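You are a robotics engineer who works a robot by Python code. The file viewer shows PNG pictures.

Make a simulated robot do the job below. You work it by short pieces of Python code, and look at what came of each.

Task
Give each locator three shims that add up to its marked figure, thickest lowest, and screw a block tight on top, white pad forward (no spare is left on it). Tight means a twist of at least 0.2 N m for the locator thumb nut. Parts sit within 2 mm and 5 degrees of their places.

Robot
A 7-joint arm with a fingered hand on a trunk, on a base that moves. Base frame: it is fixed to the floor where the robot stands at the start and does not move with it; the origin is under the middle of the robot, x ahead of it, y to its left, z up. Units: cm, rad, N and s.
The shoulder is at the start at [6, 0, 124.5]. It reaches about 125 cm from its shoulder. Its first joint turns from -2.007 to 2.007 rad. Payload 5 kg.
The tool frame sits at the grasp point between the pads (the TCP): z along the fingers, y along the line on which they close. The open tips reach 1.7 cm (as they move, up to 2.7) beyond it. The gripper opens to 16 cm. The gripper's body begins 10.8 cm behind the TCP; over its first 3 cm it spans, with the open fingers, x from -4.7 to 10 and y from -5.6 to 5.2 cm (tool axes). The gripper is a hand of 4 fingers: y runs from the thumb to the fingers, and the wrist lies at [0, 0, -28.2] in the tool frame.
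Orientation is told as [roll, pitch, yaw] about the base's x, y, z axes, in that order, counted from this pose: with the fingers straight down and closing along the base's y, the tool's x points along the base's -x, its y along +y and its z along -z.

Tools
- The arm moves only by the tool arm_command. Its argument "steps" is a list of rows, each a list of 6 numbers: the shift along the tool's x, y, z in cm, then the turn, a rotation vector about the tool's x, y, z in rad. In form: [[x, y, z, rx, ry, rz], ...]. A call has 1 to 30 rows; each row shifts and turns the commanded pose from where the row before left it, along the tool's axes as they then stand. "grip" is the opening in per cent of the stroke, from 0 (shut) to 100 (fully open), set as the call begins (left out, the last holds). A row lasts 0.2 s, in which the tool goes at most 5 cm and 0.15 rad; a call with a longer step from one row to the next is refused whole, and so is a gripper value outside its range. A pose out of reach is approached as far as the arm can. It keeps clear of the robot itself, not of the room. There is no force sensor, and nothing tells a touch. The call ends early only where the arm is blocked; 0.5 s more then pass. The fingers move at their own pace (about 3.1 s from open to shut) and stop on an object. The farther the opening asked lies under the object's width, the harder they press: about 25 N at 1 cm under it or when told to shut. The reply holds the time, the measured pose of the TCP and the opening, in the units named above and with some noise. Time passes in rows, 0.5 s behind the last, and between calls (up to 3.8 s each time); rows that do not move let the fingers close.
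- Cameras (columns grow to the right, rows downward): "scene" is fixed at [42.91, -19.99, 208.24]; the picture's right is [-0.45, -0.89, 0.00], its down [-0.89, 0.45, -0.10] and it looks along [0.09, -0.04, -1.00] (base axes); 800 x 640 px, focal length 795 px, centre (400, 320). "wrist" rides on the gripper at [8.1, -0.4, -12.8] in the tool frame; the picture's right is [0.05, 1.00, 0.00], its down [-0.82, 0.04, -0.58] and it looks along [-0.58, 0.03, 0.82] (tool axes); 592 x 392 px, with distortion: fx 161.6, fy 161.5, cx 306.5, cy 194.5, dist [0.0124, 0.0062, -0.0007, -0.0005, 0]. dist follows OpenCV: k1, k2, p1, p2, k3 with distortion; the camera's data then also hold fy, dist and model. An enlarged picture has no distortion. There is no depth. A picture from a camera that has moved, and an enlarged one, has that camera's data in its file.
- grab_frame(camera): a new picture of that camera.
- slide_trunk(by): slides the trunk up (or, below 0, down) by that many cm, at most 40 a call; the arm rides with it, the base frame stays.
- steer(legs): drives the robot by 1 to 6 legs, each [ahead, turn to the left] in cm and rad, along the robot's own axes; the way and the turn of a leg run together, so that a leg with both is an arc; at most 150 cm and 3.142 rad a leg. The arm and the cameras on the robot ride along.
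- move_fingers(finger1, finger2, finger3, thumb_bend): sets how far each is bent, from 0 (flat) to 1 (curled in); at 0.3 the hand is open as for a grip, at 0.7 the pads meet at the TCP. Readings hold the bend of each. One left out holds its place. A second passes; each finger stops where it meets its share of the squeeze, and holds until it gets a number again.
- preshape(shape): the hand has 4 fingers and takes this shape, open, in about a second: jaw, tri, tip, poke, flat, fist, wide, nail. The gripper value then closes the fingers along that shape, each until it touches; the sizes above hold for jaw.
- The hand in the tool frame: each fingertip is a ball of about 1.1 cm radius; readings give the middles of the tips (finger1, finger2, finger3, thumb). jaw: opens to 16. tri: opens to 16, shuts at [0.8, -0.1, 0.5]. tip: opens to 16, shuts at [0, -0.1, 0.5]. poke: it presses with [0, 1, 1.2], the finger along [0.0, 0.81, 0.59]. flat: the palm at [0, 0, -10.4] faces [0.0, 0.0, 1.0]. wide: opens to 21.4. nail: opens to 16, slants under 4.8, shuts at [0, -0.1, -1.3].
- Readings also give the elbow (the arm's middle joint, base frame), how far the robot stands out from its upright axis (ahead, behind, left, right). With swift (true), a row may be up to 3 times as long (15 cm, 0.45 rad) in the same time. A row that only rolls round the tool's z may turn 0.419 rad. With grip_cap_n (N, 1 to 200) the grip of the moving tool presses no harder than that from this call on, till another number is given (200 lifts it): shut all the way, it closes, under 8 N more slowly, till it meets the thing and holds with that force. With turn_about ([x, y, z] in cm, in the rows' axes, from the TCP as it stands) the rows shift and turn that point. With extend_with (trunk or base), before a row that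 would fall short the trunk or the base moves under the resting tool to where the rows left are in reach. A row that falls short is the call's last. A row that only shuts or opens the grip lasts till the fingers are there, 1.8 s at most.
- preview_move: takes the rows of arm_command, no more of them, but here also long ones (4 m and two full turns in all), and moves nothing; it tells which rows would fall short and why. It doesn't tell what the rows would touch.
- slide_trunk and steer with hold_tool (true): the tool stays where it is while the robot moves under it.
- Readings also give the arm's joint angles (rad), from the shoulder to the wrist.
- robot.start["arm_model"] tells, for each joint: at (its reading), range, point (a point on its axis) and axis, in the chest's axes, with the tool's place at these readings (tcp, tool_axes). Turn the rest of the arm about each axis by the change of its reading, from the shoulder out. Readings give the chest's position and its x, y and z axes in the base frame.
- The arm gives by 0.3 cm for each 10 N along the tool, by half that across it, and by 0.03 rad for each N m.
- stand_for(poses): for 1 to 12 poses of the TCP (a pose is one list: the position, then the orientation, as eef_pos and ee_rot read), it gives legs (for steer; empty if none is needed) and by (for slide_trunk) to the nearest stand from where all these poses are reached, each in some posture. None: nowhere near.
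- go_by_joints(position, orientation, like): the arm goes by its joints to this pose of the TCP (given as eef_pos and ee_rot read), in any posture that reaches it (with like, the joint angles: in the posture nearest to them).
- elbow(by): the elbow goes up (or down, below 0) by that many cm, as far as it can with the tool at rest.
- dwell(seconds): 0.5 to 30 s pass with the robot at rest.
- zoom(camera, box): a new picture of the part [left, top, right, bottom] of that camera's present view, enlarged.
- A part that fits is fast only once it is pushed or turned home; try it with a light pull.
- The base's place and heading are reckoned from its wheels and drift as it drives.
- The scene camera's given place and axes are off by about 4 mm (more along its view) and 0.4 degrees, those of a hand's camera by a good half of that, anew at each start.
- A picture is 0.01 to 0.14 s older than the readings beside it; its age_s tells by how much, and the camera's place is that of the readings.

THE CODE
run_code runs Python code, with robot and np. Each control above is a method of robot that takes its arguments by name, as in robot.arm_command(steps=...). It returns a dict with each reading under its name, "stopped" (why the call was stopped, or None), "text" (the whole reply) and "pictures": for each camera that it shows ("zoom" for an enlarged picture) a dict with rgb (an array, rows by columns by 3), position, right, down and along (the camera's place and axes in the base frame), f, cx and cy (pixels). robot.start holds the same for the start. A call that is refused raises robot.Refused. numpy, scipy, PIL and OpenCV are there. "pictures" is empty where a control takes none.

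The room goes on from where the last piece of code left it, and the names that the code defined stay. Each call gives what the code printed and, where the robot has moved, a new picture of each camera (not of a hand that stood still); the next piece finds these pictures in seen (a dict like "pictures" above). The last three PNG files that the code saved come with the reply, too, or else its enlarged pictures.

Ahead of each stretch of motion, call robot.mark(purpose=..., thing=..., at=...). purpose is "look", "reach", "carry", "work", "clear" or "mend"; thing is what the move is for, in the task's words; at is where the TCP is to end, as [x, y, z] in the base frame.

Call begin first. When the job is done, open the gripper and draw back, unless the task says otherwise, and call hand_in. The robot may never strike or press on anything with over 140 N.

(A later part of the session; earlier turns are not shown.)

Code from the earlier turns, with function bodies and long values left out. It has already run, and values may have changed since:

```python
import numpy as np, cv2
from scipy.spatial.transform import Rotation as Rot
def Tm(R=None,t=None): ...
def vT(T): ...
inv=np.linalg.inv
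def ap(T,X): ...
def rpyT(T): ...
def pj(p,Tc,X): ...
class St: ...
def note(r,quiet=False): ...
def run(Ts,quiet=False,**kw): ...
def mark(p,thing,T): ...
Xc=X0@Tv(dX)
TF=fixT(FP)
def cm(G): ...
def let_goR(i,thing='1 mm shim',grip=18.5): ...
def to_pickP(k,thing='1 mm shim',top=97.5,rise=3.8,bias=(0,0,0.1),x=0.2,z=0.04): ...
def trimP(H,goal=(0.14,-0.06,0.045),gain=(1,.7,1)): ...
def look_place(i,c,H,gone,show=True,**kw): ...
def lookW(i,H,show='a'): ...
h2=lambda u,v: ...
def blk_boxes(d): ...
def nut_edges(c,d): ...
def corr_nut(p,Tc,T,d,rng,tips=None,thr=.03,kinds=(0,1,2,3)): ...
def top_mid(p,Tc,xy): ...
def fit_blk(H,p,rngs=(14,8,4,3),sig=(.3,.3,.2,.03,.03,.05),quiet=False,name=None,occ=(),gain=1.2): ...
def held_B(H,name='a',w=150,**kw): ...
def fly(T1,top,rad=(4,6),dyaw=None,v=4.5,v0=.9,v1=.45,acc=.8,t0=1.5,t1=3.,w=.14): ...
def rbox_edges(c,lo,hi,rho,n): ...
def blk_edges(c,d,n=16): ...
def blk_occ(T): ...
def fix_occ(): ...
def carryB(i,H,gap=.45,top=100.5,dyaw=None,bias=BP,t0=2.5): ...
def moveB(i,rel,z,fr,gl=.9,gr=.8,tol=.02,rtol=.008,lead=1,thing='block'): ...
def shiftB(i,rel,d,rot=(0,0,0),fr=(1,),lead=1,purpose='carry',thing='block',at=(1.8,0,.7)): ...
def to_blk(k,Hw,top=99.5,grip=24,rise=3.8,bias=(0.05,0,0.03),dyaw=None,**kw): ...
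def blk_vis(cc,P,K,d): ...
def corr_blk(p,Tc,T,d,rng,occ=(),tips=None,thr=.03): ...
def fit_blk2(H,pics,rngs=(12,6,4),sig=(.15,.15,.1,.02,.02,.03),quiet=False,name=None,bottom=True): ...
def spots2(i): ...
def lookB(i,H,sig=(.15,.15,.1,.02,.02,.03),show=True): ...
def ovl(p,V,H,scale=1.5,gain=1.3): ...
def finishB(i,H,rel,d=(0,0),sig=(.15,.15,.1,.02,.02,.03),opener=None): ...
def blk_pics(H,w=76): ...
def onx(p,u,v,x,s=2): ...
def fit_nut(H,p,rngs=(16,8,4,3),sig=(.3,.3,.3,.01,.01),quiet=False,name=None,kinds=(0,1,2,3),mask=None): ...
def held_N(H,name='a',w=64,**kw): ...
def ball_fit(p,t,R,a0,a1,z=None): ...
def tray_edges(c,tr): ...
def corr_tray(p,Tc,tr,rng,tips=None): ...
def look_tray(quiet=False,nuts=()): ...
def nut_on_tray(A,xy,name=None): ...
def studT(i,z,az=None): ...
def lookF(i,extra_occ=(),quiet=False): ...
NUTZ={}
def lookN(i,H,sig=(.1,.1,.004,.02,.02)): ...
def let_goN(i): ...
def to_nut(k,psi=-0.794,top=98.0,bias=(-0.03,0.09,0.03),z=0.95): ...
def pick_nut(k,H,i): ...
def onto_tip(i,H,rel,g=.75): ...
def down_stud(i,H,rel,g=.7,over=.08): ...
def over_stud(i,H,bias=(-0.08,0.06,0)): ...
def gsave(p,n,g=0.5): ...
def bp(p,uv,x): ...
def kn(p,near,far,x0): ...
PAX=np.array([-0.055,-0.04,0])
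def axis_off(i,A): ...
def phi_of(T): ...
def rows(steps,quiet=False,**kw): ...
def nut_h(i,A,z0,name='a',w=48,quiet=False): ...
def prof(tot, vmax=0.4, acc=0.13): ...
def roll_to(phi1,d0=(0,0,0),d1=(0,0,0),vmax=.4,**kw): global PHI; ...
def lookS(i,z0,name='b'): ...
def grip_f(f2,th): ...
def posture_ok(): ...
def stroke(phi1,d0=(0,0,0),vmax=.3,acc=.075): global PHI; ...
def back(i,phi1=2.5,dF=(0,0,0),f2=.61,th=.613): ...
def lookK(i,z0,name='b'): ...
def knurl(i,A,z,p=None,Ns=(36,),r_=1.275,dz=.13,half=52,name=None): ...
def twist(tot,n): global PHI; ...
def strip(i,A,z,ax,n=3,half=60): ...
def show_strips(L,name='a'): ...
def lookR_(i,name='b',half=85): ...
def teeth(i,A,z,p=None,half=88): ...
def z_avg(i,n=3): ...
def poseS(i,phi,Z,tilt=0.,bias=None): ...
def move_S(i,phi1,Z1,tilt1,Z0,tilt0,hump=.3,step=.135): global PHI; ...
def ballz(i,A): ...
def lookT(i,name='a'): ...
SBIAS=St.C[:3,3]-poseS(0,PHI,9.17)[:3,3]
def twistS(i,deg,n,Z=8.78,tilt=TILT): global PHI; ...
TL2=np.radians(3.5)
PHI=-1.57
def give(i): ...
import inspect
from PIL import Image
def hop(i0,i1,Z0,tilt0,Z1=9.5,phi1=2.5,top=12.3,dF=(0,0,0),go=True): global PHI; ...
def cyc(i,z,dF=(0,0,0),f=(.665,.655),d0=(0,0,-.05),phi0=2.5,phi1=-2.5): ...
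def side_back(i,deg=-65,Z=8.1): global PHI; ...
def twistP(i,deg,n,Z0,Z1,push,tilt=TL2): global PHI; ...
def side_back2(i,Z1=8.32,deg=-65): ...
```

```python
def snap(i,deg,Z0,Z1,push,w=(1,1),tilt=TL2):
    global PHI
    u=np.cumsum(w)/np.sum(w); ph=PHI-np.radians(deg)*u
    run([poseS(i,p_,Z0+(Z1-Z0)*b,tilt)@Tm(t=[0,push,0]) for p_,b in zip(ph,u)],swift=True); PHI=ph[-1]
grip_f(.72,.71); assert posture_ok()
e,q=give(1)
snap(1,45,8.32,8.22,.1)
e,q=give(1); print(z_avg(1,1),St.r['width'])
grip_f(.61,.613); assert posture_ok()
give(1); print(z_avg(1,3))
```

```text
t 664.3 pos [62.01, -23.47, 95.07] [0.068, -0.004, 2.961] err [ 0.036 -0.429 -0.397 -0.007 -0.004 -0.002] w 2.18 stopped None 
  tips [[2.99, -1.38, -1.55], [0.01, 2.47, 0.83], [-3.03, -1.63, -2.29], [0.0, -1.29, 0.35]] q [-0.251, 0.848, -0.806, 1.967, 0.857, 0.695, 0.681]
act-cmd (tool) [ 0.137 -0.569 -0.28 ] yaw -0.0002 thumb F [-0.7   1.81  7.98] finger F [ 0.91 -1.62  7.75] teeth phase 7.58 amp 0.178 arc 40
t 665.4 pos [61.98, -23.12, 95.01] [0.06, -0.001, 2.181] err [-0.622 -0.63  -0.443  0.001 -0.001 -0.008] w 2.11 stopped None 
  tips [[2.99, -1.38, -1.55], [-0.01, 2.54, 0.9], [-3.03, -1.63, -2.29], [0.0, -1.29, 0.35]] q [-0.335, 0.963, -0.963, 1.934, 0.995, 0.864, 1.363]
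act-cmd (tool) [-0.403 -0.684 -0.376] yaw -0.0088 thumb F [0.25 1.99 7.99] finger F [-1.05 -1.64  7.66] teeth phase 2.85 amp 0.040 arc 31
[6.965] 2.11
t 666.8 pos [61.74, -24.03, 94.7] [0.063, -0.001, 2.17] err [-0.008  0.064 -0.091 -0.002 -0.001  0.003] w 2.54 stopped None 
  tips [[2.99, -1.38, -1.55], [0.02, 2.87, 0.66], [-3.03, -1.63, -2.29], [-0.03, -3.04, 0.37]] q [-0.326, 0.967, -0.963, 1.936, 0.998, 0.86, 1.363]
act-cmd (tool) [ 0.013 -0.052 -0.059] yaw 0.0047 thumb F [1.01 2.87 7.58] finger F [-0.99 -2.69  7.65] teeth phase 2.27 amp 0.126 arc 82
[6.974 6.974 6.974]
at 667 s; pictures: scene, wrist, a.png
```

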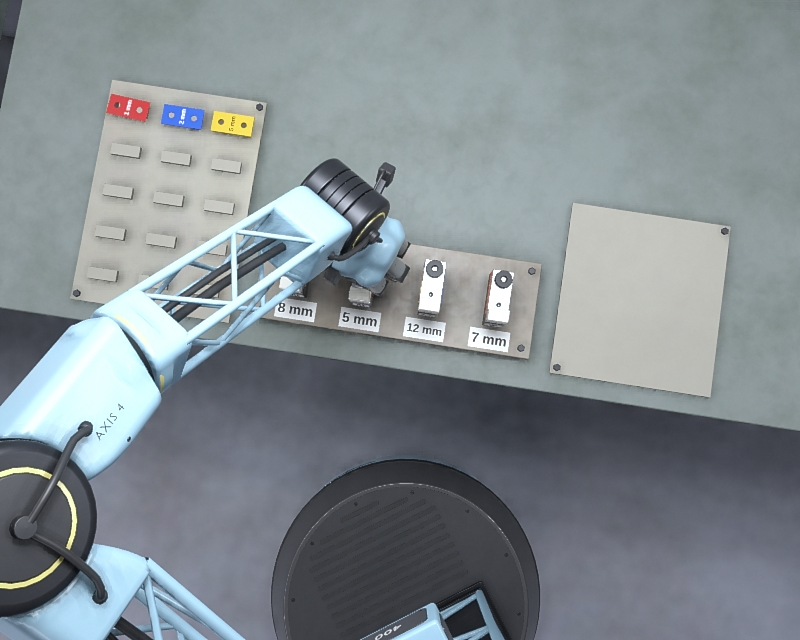

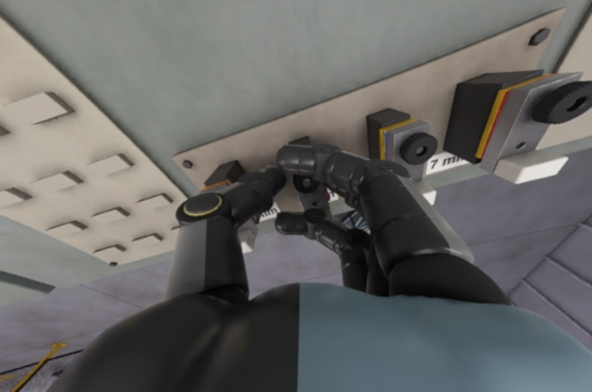

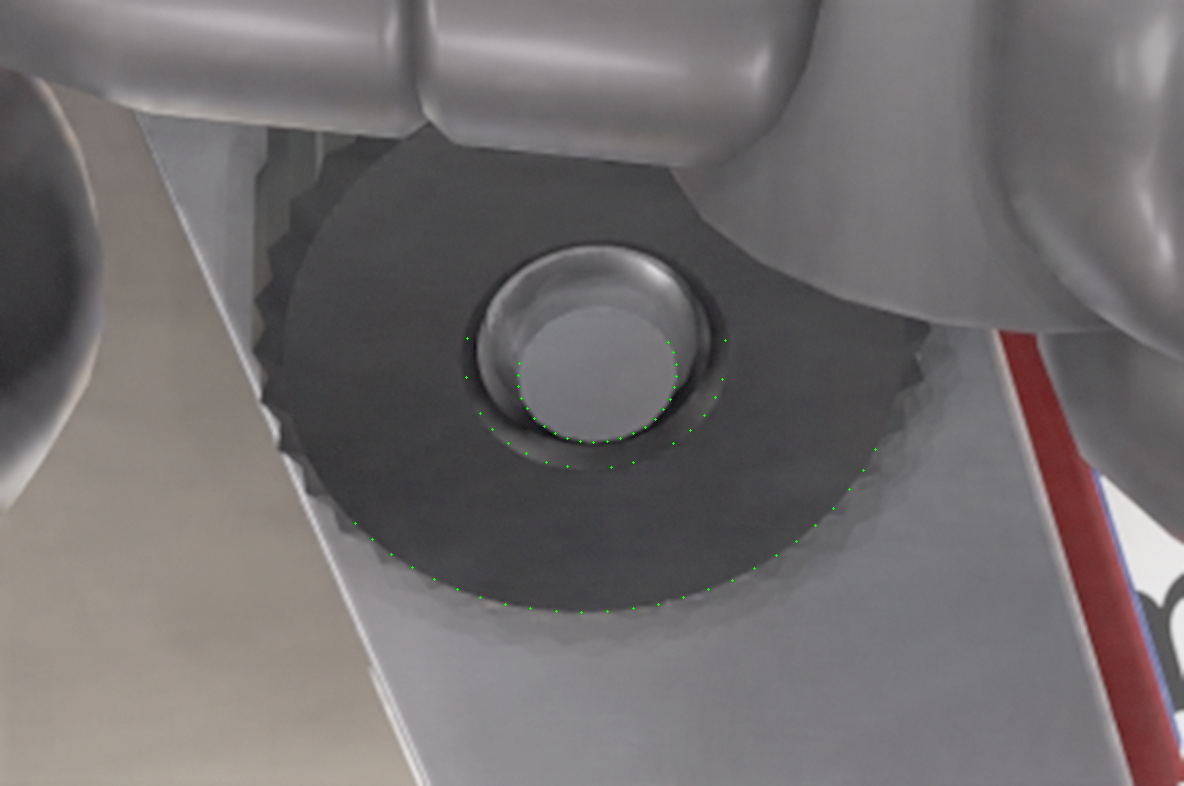

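```python
import cv2
from scipy.ndimage import gaussian_filter, map_coordinates
def top_img(i,n=4,res=400,R=1.45,w=48):
    V=lookF(i,quiet=True); A=V['A']; acc=[]
    for k in range(n):
        z=nut_h(i,A,6.97,None,w=w,quiet=True); p=St.pn; T=inv(A)@studT(i,0); ax=St.ax
        xs=np.linspace(-R,R,res); X,Y=np.meshgrid(xs,xs[::-1]); P=np.c_[ax[0]+X.ravel(),ax[1]+Y.ravel(),np.full(X.size,z+1.2)]
        uv=pj(p,Xc,ap(T,P)); g=gaussian_filter(p['rgb'].astype(float),(1,1,0))
        acc.append(np.stack([map_coordinates(g[...,c],[uv[:,1],uv[:,0]],order=1,mode='nearest').reshape(res,res) for c in range(3)],-1))
    return np.mean(acc,0)
def hp(im,s1=1.5,s2=14,gain=40):
    g=np.log(im.mean(2)+5); d=gaussian_filter(g,s1)-gaussian_filter(g,s2); return np.clip(.5+gain*d/2,0,1)
IM={}
IM['L2a']=top_img(1,n=8)
a=IM['L2a']; g=a.mean(2); m=np.median(g[250:330,100:300])
out=np.hstack([np.clip((g-m)/24+.5,0,1),hp(a)])
Image.fromarray((out*255).astype('uint8')).resize((1600,800),Image.BICUBIC).save('t.png')
```

```text
at 667 s; pictures: t.png
```

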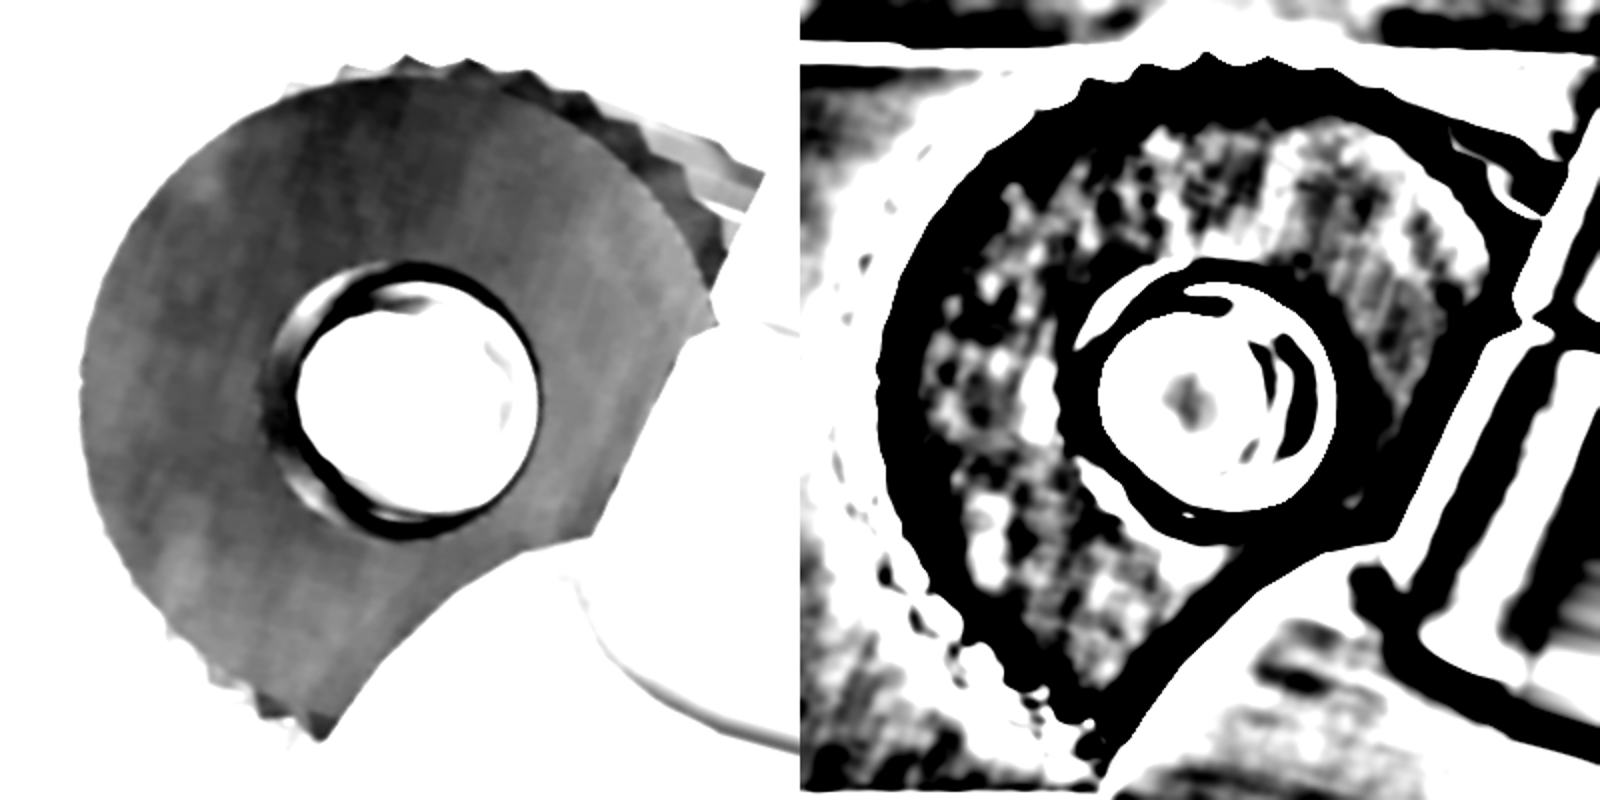

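```python
NUTZ[1]=6.98
def hop2(i0,i1,Z0,tilt0,phi1,Z1,tilt1,top=12.3,nl=7,go=True):
    global PHI
    N=nl+7; k=np.arange(1,N+1); sm=lambda u:(lambda v:v*v*(3-2*v))(np.clip(u,0,1))
    lat=sm((k-3)/nl); ro=sm((k-2)/(nl+2)); Z=Z0+(top-Z0)*sm(k/4.6)+(Z1-top)*sm((k-(N-5.2))/5.2)
    ph=PHI+(phi1-PHI)*ro; tl=tilt0+(tilt1-tilt0)*ro
    d0=St.C[:3,3]-poseS(i0,PHI,Z0,tilt0)[:3,3]; dS=studT(i1,0)[:3,3]-studT(i0,0)[:3,3]
    Ts=[Tm(t=d0*(1-lat[j])+dS*lat[j])@poseS(i0,ph[j],Z[j],tl[j]) for j in range(N)]
    print(np.c_[ph,lat,Z].round(2).T)
    if go: run(Ts); PHI=phi1
mark('reach','locator thumb nut (8 mm): final tightening',poseS(0,np.radians(-65),8.32,TL2))
hop2(1,0,8.22,TL2,np.radians(-65),8.32,TL2)
give(0); print(z_avg(0,3))
IM['L1a']=top_img(0,n=8)
def show(*ks):
    o=[]
    for k in ks:
        g=IM[k].mean(2); yy,xx=np.mgrid[:400,:400]; r=np.hypot(xx-199.5,yy-199.5)/400*2.9; m=np.median(g[(r>.6)&(r<1.1)]); o.append(np.clip((g-m)/24+.5,0,1))
    Image.fromarray((np.hstack(o)*255).astype('uint8')).resize((700*len(ks),700),Image.BICUBIC).save('t.png')
show('L1a')
```

```text
[[-1.92 -1.92 -1.89 -1.82 -1.72 -1.59 -1.46 -1.34 -1.23 -1.16 -1.13 -1.13 -1.13 -1.13]
 [ 0.    0.    0.    0.06  0.2   0.39  0.61  0.8   0.94  1.    1.    1.    1.    1.  ]
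 [ 8.71  9.86 11.16 12.11 12.3  12.3  12.3  12.3  12.28 11.76 10.77  9.63  8.7   8.32]]
t 669.9 pos [67.5, -15.86, 94.96] [0.062, 0.0, 2.958] err [-0.174  0.145 -0.252 -0.001 -0.     0.001] w 2.5 stopped None 
  tips [[2.99, -1.38, -1.55], [0.02, 2.87, 0.66], [-3.03, -1.63, -2.29], [-0.03, -3.04, 0.37]] q [-0.374, 0.888, -0.806, 1.885, 0.846, 0.747, 0.855]
act-cmd (tool) [-0.003 -0.017 -0.121] yaw 0.0031 thumb F [-1.34  2.82  7.74] finger F [ 1.19 -2.53  7.81] teeth phase 4.63 amp 0.278 arc 65
[6.978 6.978 6.977]
at 670 s; pictures: scene, wrist, a.png, t.png
```

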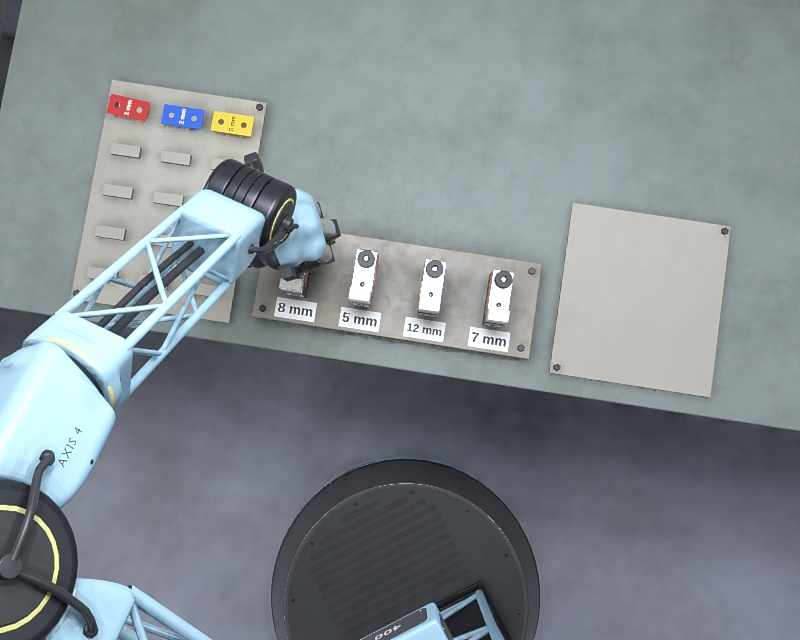

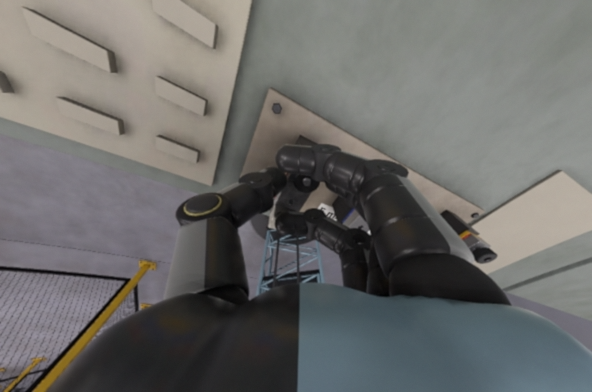

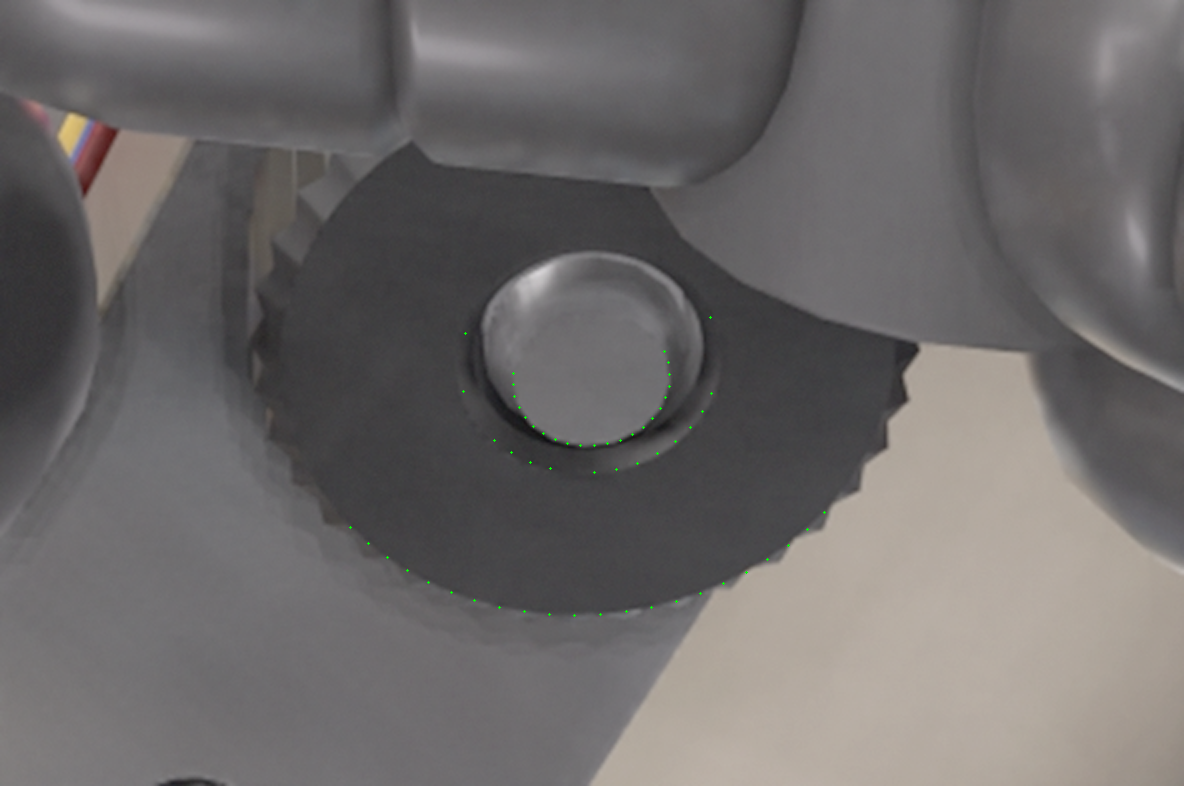

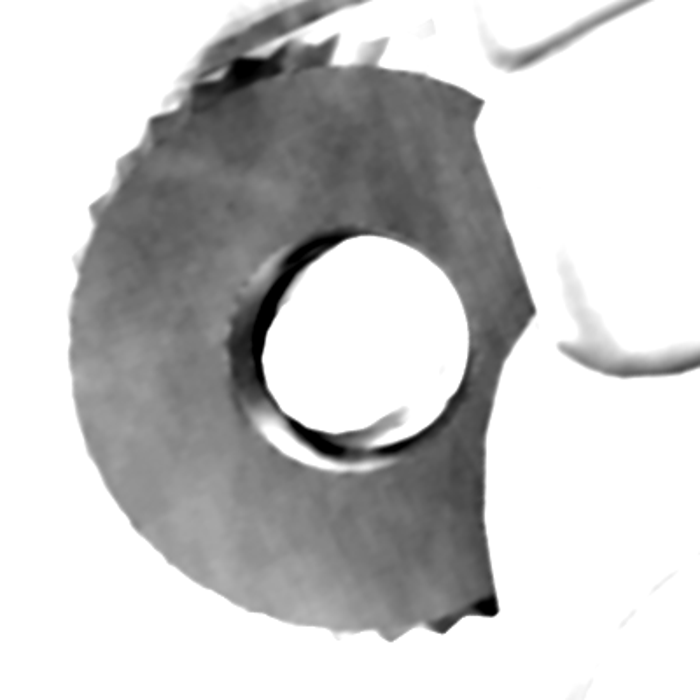

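```python
from scipy.ndimage import binary_erosion
def polar(im,s1=1.2,s2=7):
    g=np.log(im.mean(2)+5); yy,xx=np.mgrid[:400,:400]; r=np.hypot(xx-199.5,yy-199.5)/399*2.9
    ring=(r>.55)&(r<1.14); m=np.median(g[ring]); mk=binary_erosion(ring&(np.abs(g-m)<.16),iterations=4).astype(float)
    f=lambda s: gaussian_filter(g*mk,s)/np.maximum(gaussian_filter(mk,s),1e-3)
    d=(f(s1)-f(s2))*mk; sd=d[mk>0].std(); d=np.clip(d,-2*sd,2*sd)
    a=np.radians(np.arange(0,360,.25)); rr=np.arange(.55,1.14,.0075)[:,None]; co=[199.5-rr*np.sin(a)/2.9*399,199.5+rr*np.cos(a)/2.9*399]
    return map_coordinates(d,co,order=1),map_coordinates(mk,co,order=0)
def turned(k0,k1,s1=1.2,s2=7):
    a,ma=polar(IM[k0],s1,s2); b,mb=polar(IM[k1],s1,s2); sh=np.arange(-480,121); c=[]
    for s in sh:
        a_=np.roll(a,s,1); m=np.roll(ma,s,1)*mb; c.append((a_*b*m).sum()/np.sqrt((a_*a_*m).sum()*(b*b*m).sum()+1e-12))
    c=np.array(c); pk=[j for j in range(1,len(c)-1) if c[j]>=c[max(0,j-12):j+13].max()]; pk=sorted(pk,key=lambda j:-c[j])[:4]
    print(k0,'->',k1,[(sh[j]/4,round(c[j],2)) for j in pk]); return sh[pk[0]]/4
mark('work','locator thumb nut (8 mm): tighten',poseS(0,np.radians(-110),8.22,TL2))
grip_f(.72,.71); assert posture_ok()
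e,q=give(0)
snap(0,45,8.32,8.22,.1)
e,q=give(0); print(St.r['width'])
grip_f(.61,.613); assert posture_ok()
give(0); print(z_avg(0,2))
IM['L1b']=top_img(0,n=8); turned('L1a','L1b'); turned('L1a','L1b',2.5,14); show('L1a','L1b')
```

```text
t 671.1 pos [67.68, -15.25, 95.57] [0.057, 0.004, 2.959] err [-0.108 -0.449 -0.899  0.004  0.004  0.   ] w 2.0 stopped None 
  tips [[2.99, -1.38, -1.55], [0.05, 2.37, 0.78], [-3.03, -1.63, -2.29], [0.02, -0.73, 0.07]] q [-0.38, 0.881, -0.812, 1.883, 0.843, 0.754, 0.862]
Traceback (most recent call last):
  File "code346", line 16, in <module>
    grip_f(.72,.71); assert posture_ok()
                            ~~~~~~~~~~^^
AssertionError
at 671 s; pictures: scene, wrist
```

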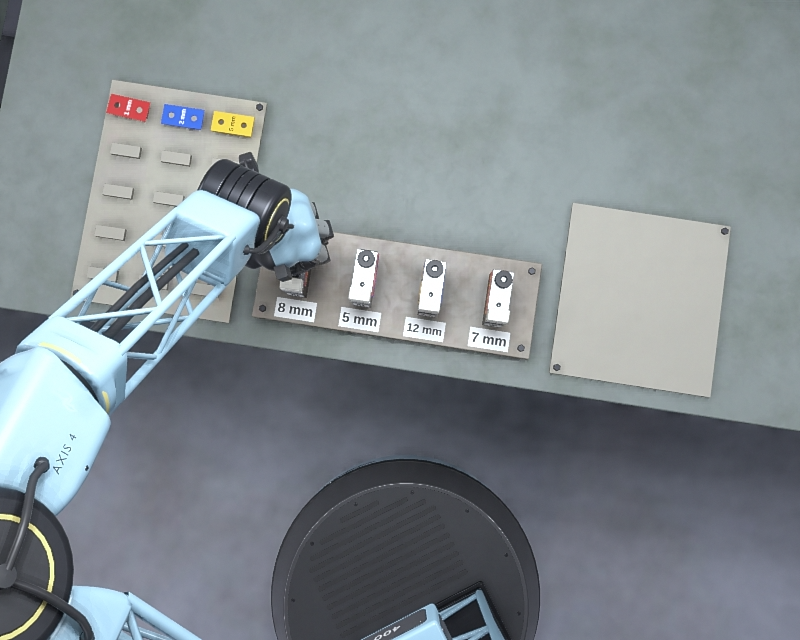

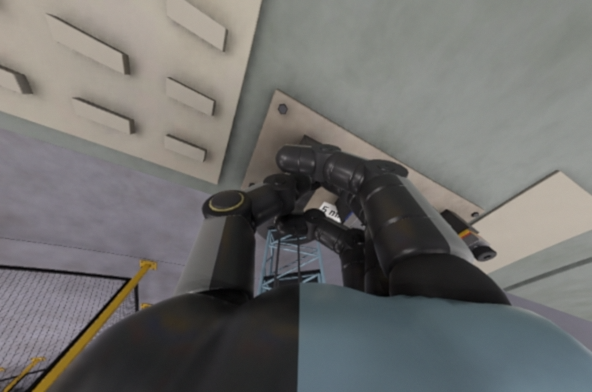

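```python
mark('mend','locator thumb nut (8 mm): pinch lower',poseS(0,PHI,8.1,TL2))
grip_f(.61,.613); assert posture_ok()
run([poseS(0,PHI,8.1,TL2)])
e,q=give(0)
grip_f(.72,.71)
e,q=give(0); print(posture_ok())
```

```text
t 672.4 pos [67.66, -15.86, 95.0] [0.061, -0.001, 2.954] err [-0.017  0.119 -0.294  0.    -0.001  0.005] w 2.64 stopped None 
  tips [[2.99, -1.38, -1.55], [-0.03, 2.67, 0.72], [-3.03, -1.63, -2.29], [-0.04, -3.41, 0.41]] q [-0.374, 0.888, -0.806, 1.885, 0.846, 0.747, 0.857]
t 673.0 pos [67.62, -15.72, 94.63] [0.061, -0.001, 2.954] err [-0.081 -0.021 -0.152  0.    -0.001  0.005] w 2.49 stopped None 
  tips [[2.99, -1.38, -1.55], [-0.03, 2.73, 0.56], [-3.03, -1.63, -2.29], [-0.02, -3.08, 0.35]] q [-0.37, 0.892, -0.803, 1.885, 0.85, 0.744, 0.855]
act-cmd (tool) [ 0.025 -0.084 -0.075] yaw 0.0031 thumb F [-1.35  2.93  7.49] finger F [ 1.08 -2.35  7.63] teeth phase 7.27 amp 0.289 arc 74
t 674.2 pos [67.81, -15.26, 95.04] [0.06, 0.001, 2.955] err [ 0.022 -0.482 -0.591  0.001  0.001  0.004] w 2.19 stopped None 
  tips [[2.99, -1.38, -1.55], [-0.02, 2.52, 0.93], [-3.03, -1.63, -2.29], [0.06, -1.37, 0.53]] q [-0.377, 0.887, -0.805, 1.883, 0.848, 0.747, 0.86]
act-cmd (tool) [ 0.146 -0.58  -0.438] yaw 0.0026 thumb F [-0.67  1.93  7.74] finger F [ 0.9  -1.65  7.57] teeth phase 4.83 amp 0.187 arc 38
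True
at 674 s; pictures: scene, wrist, a.png
```

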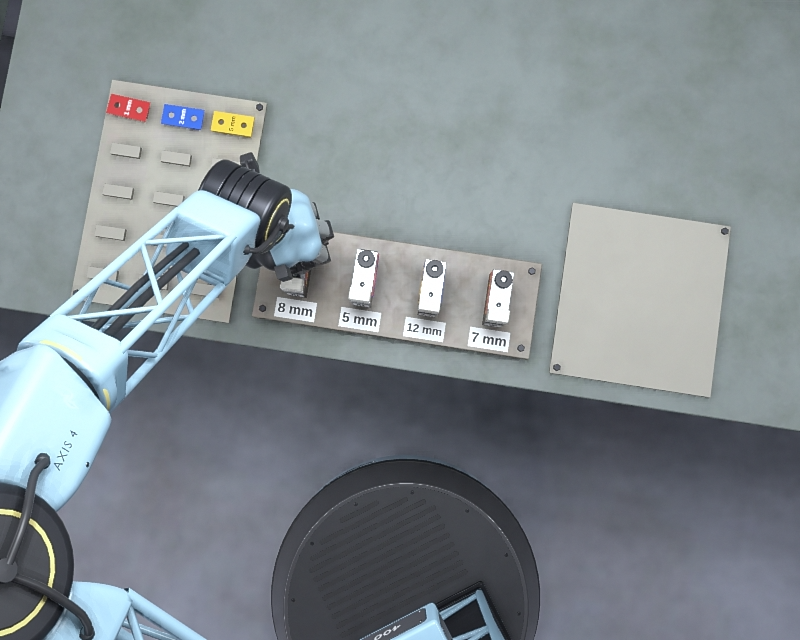

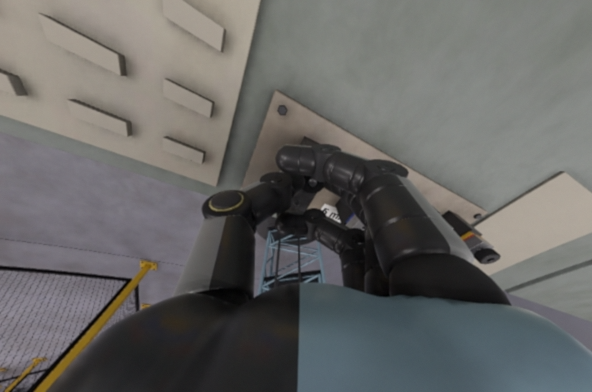

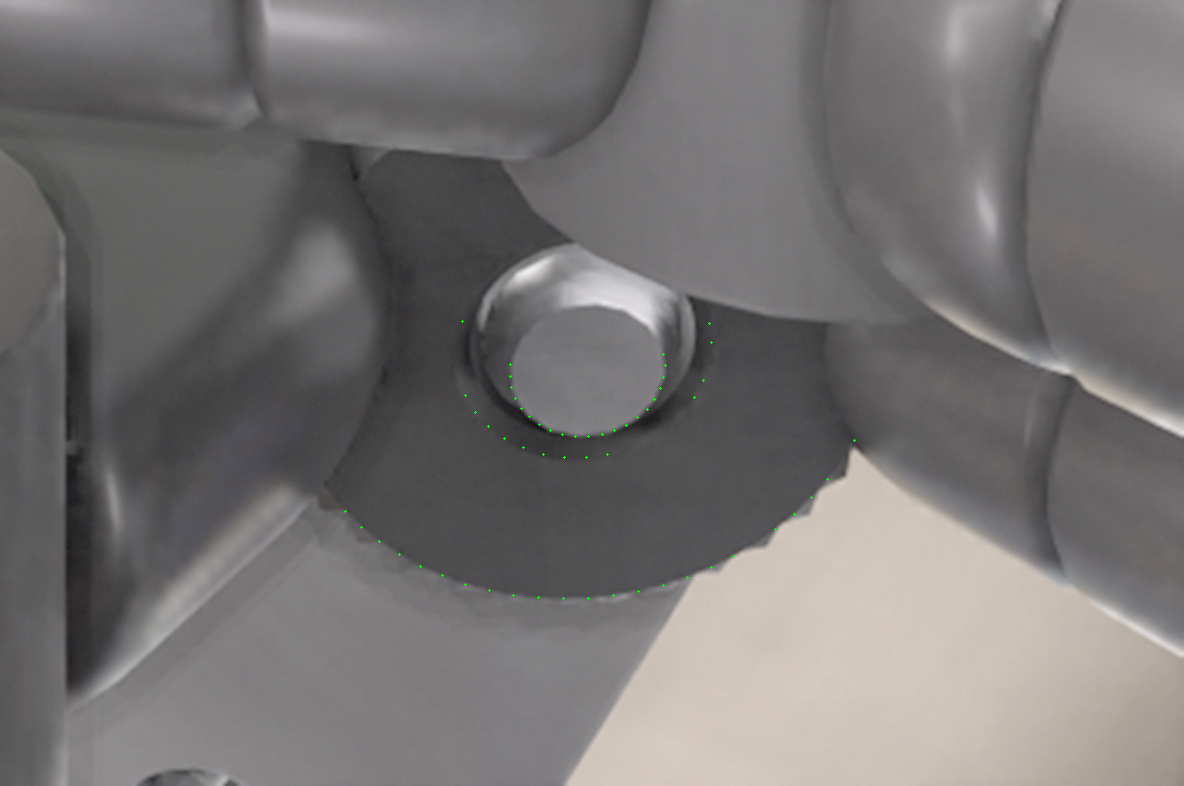

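```python
IM['L1g']=top_img(0,n=6); turned('L1a','L1g'); turned('L1a','L1g',2.5,14)
mark('work','locator thumb nut (8 mm): tighten',poseS(0,np.radians(-110),8.1,TL2))
snap(0,45,8.1,8.1,.1)
e,q=give(0); print(St.r['width'])
IM['L1h']=top_img(0,n=6); turned('L1a','L1h'); turned('L1a','L1h',2.5,14)
grip_f(.61,.613); assert posture_ok()
give(0); print(z_avg(0,2))
IM['L1b']=top_img(0,n=8); turned('L1a','L1b'); turned('L1a','L1b',2.5,14); show('L1a','L1b')
```

```text
L1a -> L1g [(np.float64(-74.25), np.float64(0.15)), (np.float64(-25.0), np.float64(0.12)), (np.float64(-119.5), np.float64(0.09)), (np.float64(-39.75), np.float64(0.08))]
L1a -> L1g [(np.float64(-25.75), np.float64(0.25)), (np.float64(-45.75), np.float64(0.24)), (np.float64(-40.0), np.float64(0.23)), (np.float64(-4.0), np.float64(0.18))]
t 675.4 pos [68.05, -15.18, 95.13] [0.058, 0.004, 2.355] err [-0.302 -0.719 -0.689  0.003  0.015 -0.181] w 2.15 stopped stopped in row 2: the arm was blocked; the commanded pose is now the measured one 
  tips [[2.99, -1.38, -1.55], [-0.03, 2.53, 0.96], [-3.03, -1.63, -2.29], [-0.05, -1.13, 0.47]] q [-0.45, 0.974, -0.934, 1.854, 0.955, 0.876, 1.396]
STOPPED t: 675.4
eef_pos: [68.05, -15.18, 95.13]
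ee_rot: [0.058, 0.004, 2.355]
width: 2.15
shape: fingers
bend: [0.83, 0.62, 0.86, 0.7]
fingertips: [[2.99, -1.38, -1.55], [-0.03, 2.53, 0.96], [-3.03, -1.63, -2.29], [-0.05, -1.13, 0.47]]
joint angles: [-0.45, 0.974, -0.934, 1.854, 0.955, 0.876, 1.396]
elbow: [45.85, 15.24, 150.31]
joints allow a turn about the tool's z of: [1.745, -5.934]
trunk travel left (down, up): [-60.0, 39.0]
robot x, y, heading: [-0.1, 0.14, -0.001]
stands out: [77.2, 31.0, 35.0, 35.0]
chest position: [-0.01, 0.13, 124.53]
chest axes: [[1.0, -0.0005, -0.0001], [0.0005, 1.0, -0.0006], [0.0001, 0.0006, 1.0]]
stopped in row 2: the arm was blocked; the commanded pose is now the measured one
act-cmd (tool) [-0.34  -0.83  -0.479] yaw -0.1828 thumb F [0.06 2.   7.85] finger F [-0.52 -1.64  7.57] teeth phase 8.83 amp 0.036 arc 32
2.15
L1a -> L1h [(np.float64(-53.5), np.float64(0.34)), (np.float64(-28.25), np.float64(0.26)), (np.float64(28.25), np.float64(0.2)), (np.float64(-97.25), np.float64(0.19))]
L1a -> L1h [(np.float64(28.5), np.float64(0.34)), (np.float64(-17.5), np.float64(0.26)), (np.float64(-97.5), np.float64(0.25)), (np.float64(-27.75), np.float64(0.19))]
t 676.3 pos [67.8, -15.37, 94.84] [0.062, 0.0, 2.357] err [-0.287 -0.424 -0.381 -0.001  0.011 -0.183] w 2.5 stopped None 
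  tips [[2.99, -1.38, -1.55], [-0.04, 2.84, 0.73], [-3.03, -1.63, -2.29], [-0.04, -3.1, 0.4]] q [-0.447, 0.977, -0.932, 1.855, 0.955, 0.874, 1.395]
act-cmd (tool) [-0.242 -0.527 -0.278] yaw -0.1817 thumb F [0.39 3.61 7.61] finger F [-0.6  -2.26  7.65] teeth phase 2.31 amp 0.056 arc 86
[6.942 6.941]
L1a -> L1b [(np.float64(-52.5), np.float64(0.17)), (np.float64(-13.75), np.float64(0.15)), (np.float64(10.0), np.float64(0.11)), (np.float64(-30.0), np.float64(0.09))]
L1a -> L1b [(np.float64(-51.75), np.float64(0.31)), (np.float64(9.75), np.float64(0.26)), (np.float64(-115.0), np.float64(0.1)), (np.float64(-78.25), np.float64(0.1))]
at 676 s; pictures: scene, wrist, a.png, t.png
```

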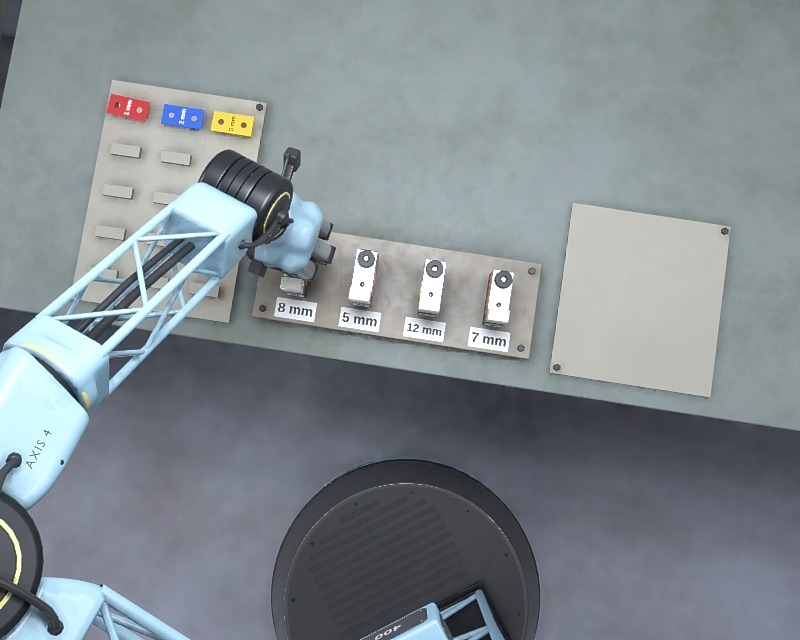

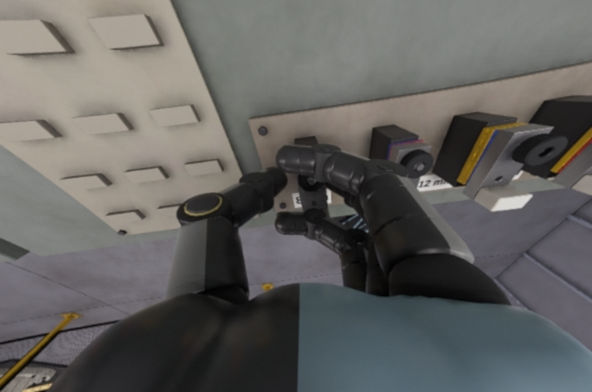

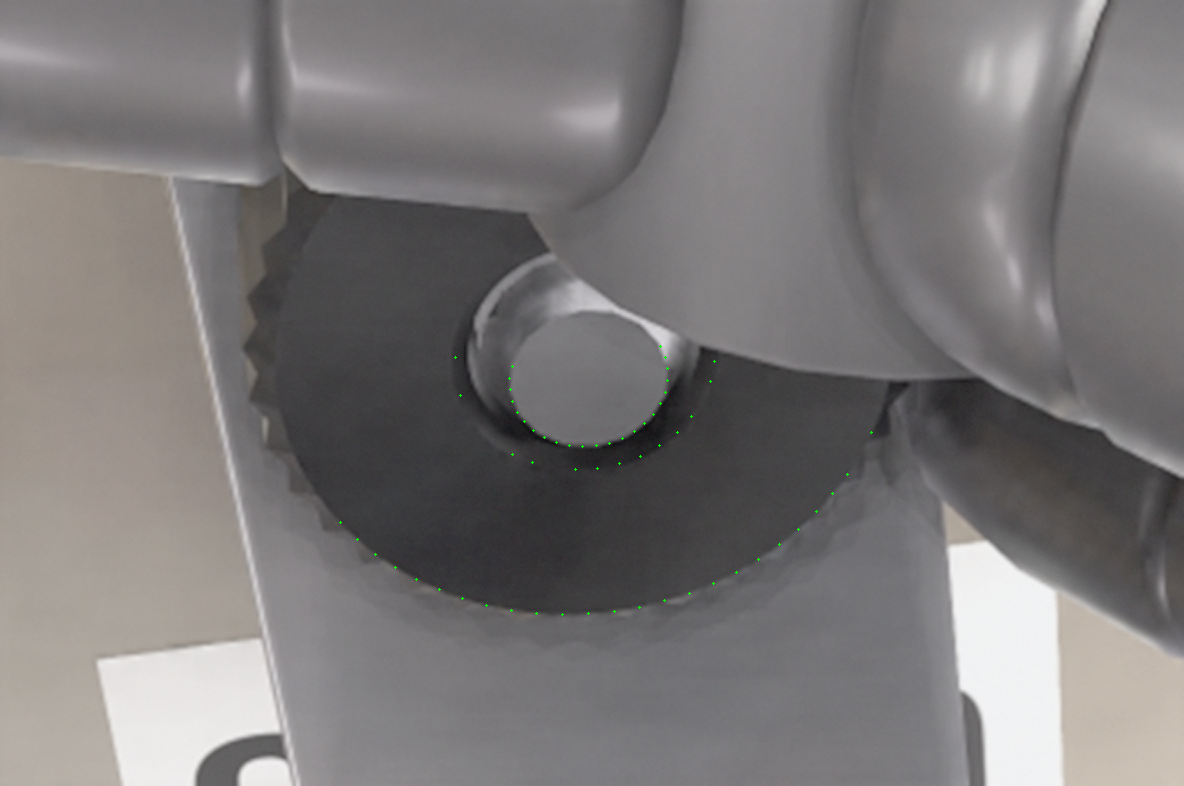

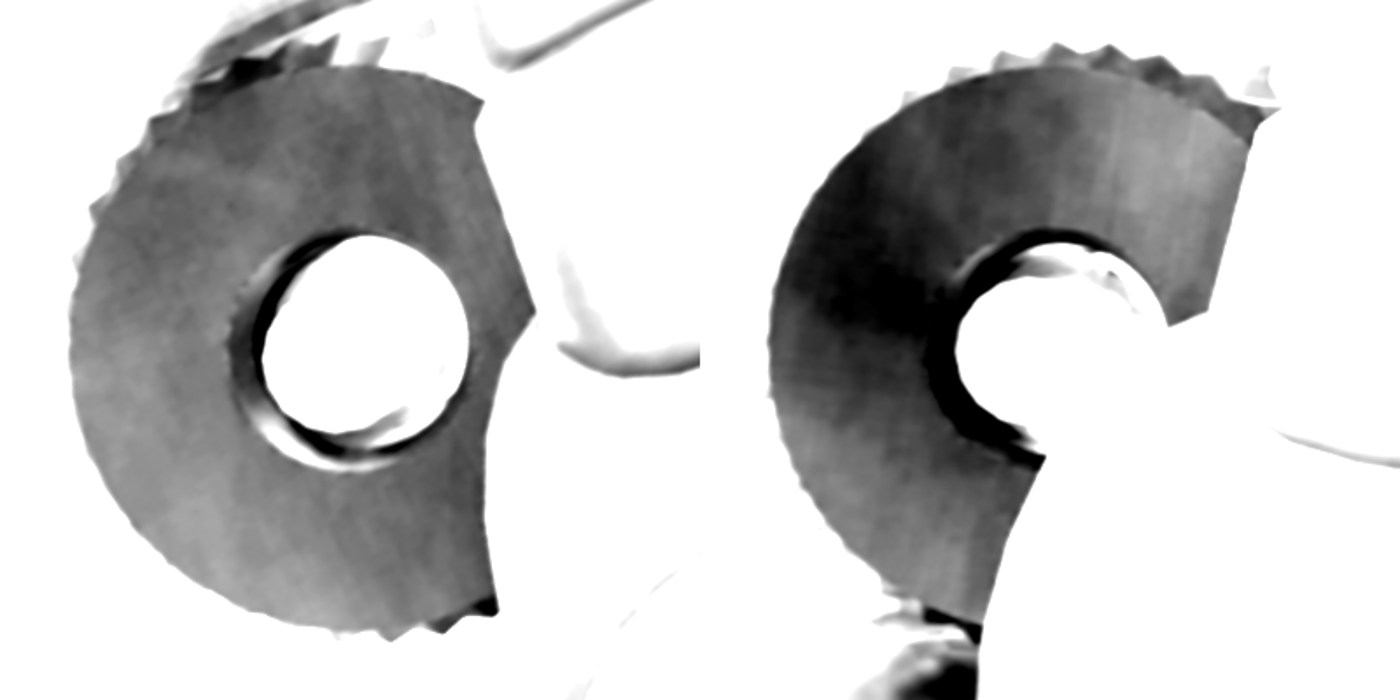

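```python
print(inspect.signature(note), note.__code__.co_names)
def resync(i):
    global PHI
    V=lookF(i,quiet=True); A=V['A']; print('vision vs reading',vT(inv(A)@St.T).round(3))
    St.C=A@Tm(t=[-.02,.05,.06]); y=(inv(TF)@A)[:3,1]; PHI=np.arctan2(y[1],y[0]); print('PHI',np.degrees(PHI),rpyT(A).round(3))
resync(0)
def go_side(i,Z1=8.12,deg=-65,n=6):
    """from the present commanded pose to the start of a side twist"""
    global PHI
    T1=poseS(i,np.radians(deg),Z1,TL2); T0=St.C.copy(); rv=Rot.from_matrix(T1[:3,:3]@T0[:3,:3].T).as_rotvec()
    n=max(n,int(np.ceil(np.linalg.norm(rv)/.14))+1); w=np.r_[.5,np.ones(n-2),.5]; u=np.cumsum(w)/w.sum()
    run([Tm(Rot.from_rotvec(rv*a).as_matrix()@T0[:3,:3],T0[:3,3]+(T1[:3,3]-T0[:3,3])*min(1,1.5*a)) for a in u]); PHI=np.radians(deg)
mark('work','locator thumb nut (8 mm): tighten',poseS(0,np.radians(-65),8.12,TL2))
go_side(0)
give(0); print(z_avg(0,3))
IM['L1c']=top_img(0,n=8); turned('L1a','L1c'); turned('L1a','L1c',2.5,14); turned('L1b','L1c'); show('L1a','L1c')
```

```text
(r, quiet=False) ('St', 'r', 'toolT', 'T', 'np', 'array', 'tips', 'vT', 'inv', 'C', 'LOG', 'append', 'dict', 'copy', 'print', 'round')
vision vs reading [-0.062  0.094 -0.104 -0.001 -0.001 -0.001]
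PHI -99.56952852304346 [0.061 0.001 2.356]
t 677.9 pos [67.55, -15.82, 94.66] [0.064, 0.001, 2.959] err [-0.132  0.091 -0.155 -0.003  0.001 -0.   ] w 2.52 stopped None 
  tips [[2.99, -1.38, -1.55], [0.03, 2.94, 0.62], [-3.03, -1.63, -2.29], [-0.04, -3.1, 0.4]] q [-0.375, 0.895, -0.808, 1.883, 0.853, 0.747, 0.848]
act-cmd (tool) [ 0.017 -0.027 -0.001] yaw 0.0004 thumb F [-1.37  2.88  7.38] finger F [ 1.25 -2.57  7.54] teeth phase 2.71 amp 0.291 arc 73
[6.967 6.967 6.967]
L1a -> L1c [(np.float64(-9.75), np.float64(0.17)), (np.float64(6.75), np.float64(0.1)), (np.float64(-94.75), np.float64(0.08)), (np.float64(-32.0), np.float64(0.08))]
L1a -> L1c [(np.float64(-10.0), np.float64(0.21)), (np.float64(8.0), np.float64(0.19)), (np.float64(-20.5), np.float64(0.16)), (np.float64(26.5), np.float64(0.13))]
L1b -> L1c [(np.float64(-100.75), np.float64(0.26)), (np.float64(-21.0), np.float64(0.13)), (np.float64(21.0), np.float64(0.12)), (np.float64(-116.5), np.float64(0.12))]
at 678 s; pictures: scene, wrist, a.png, t.png
```

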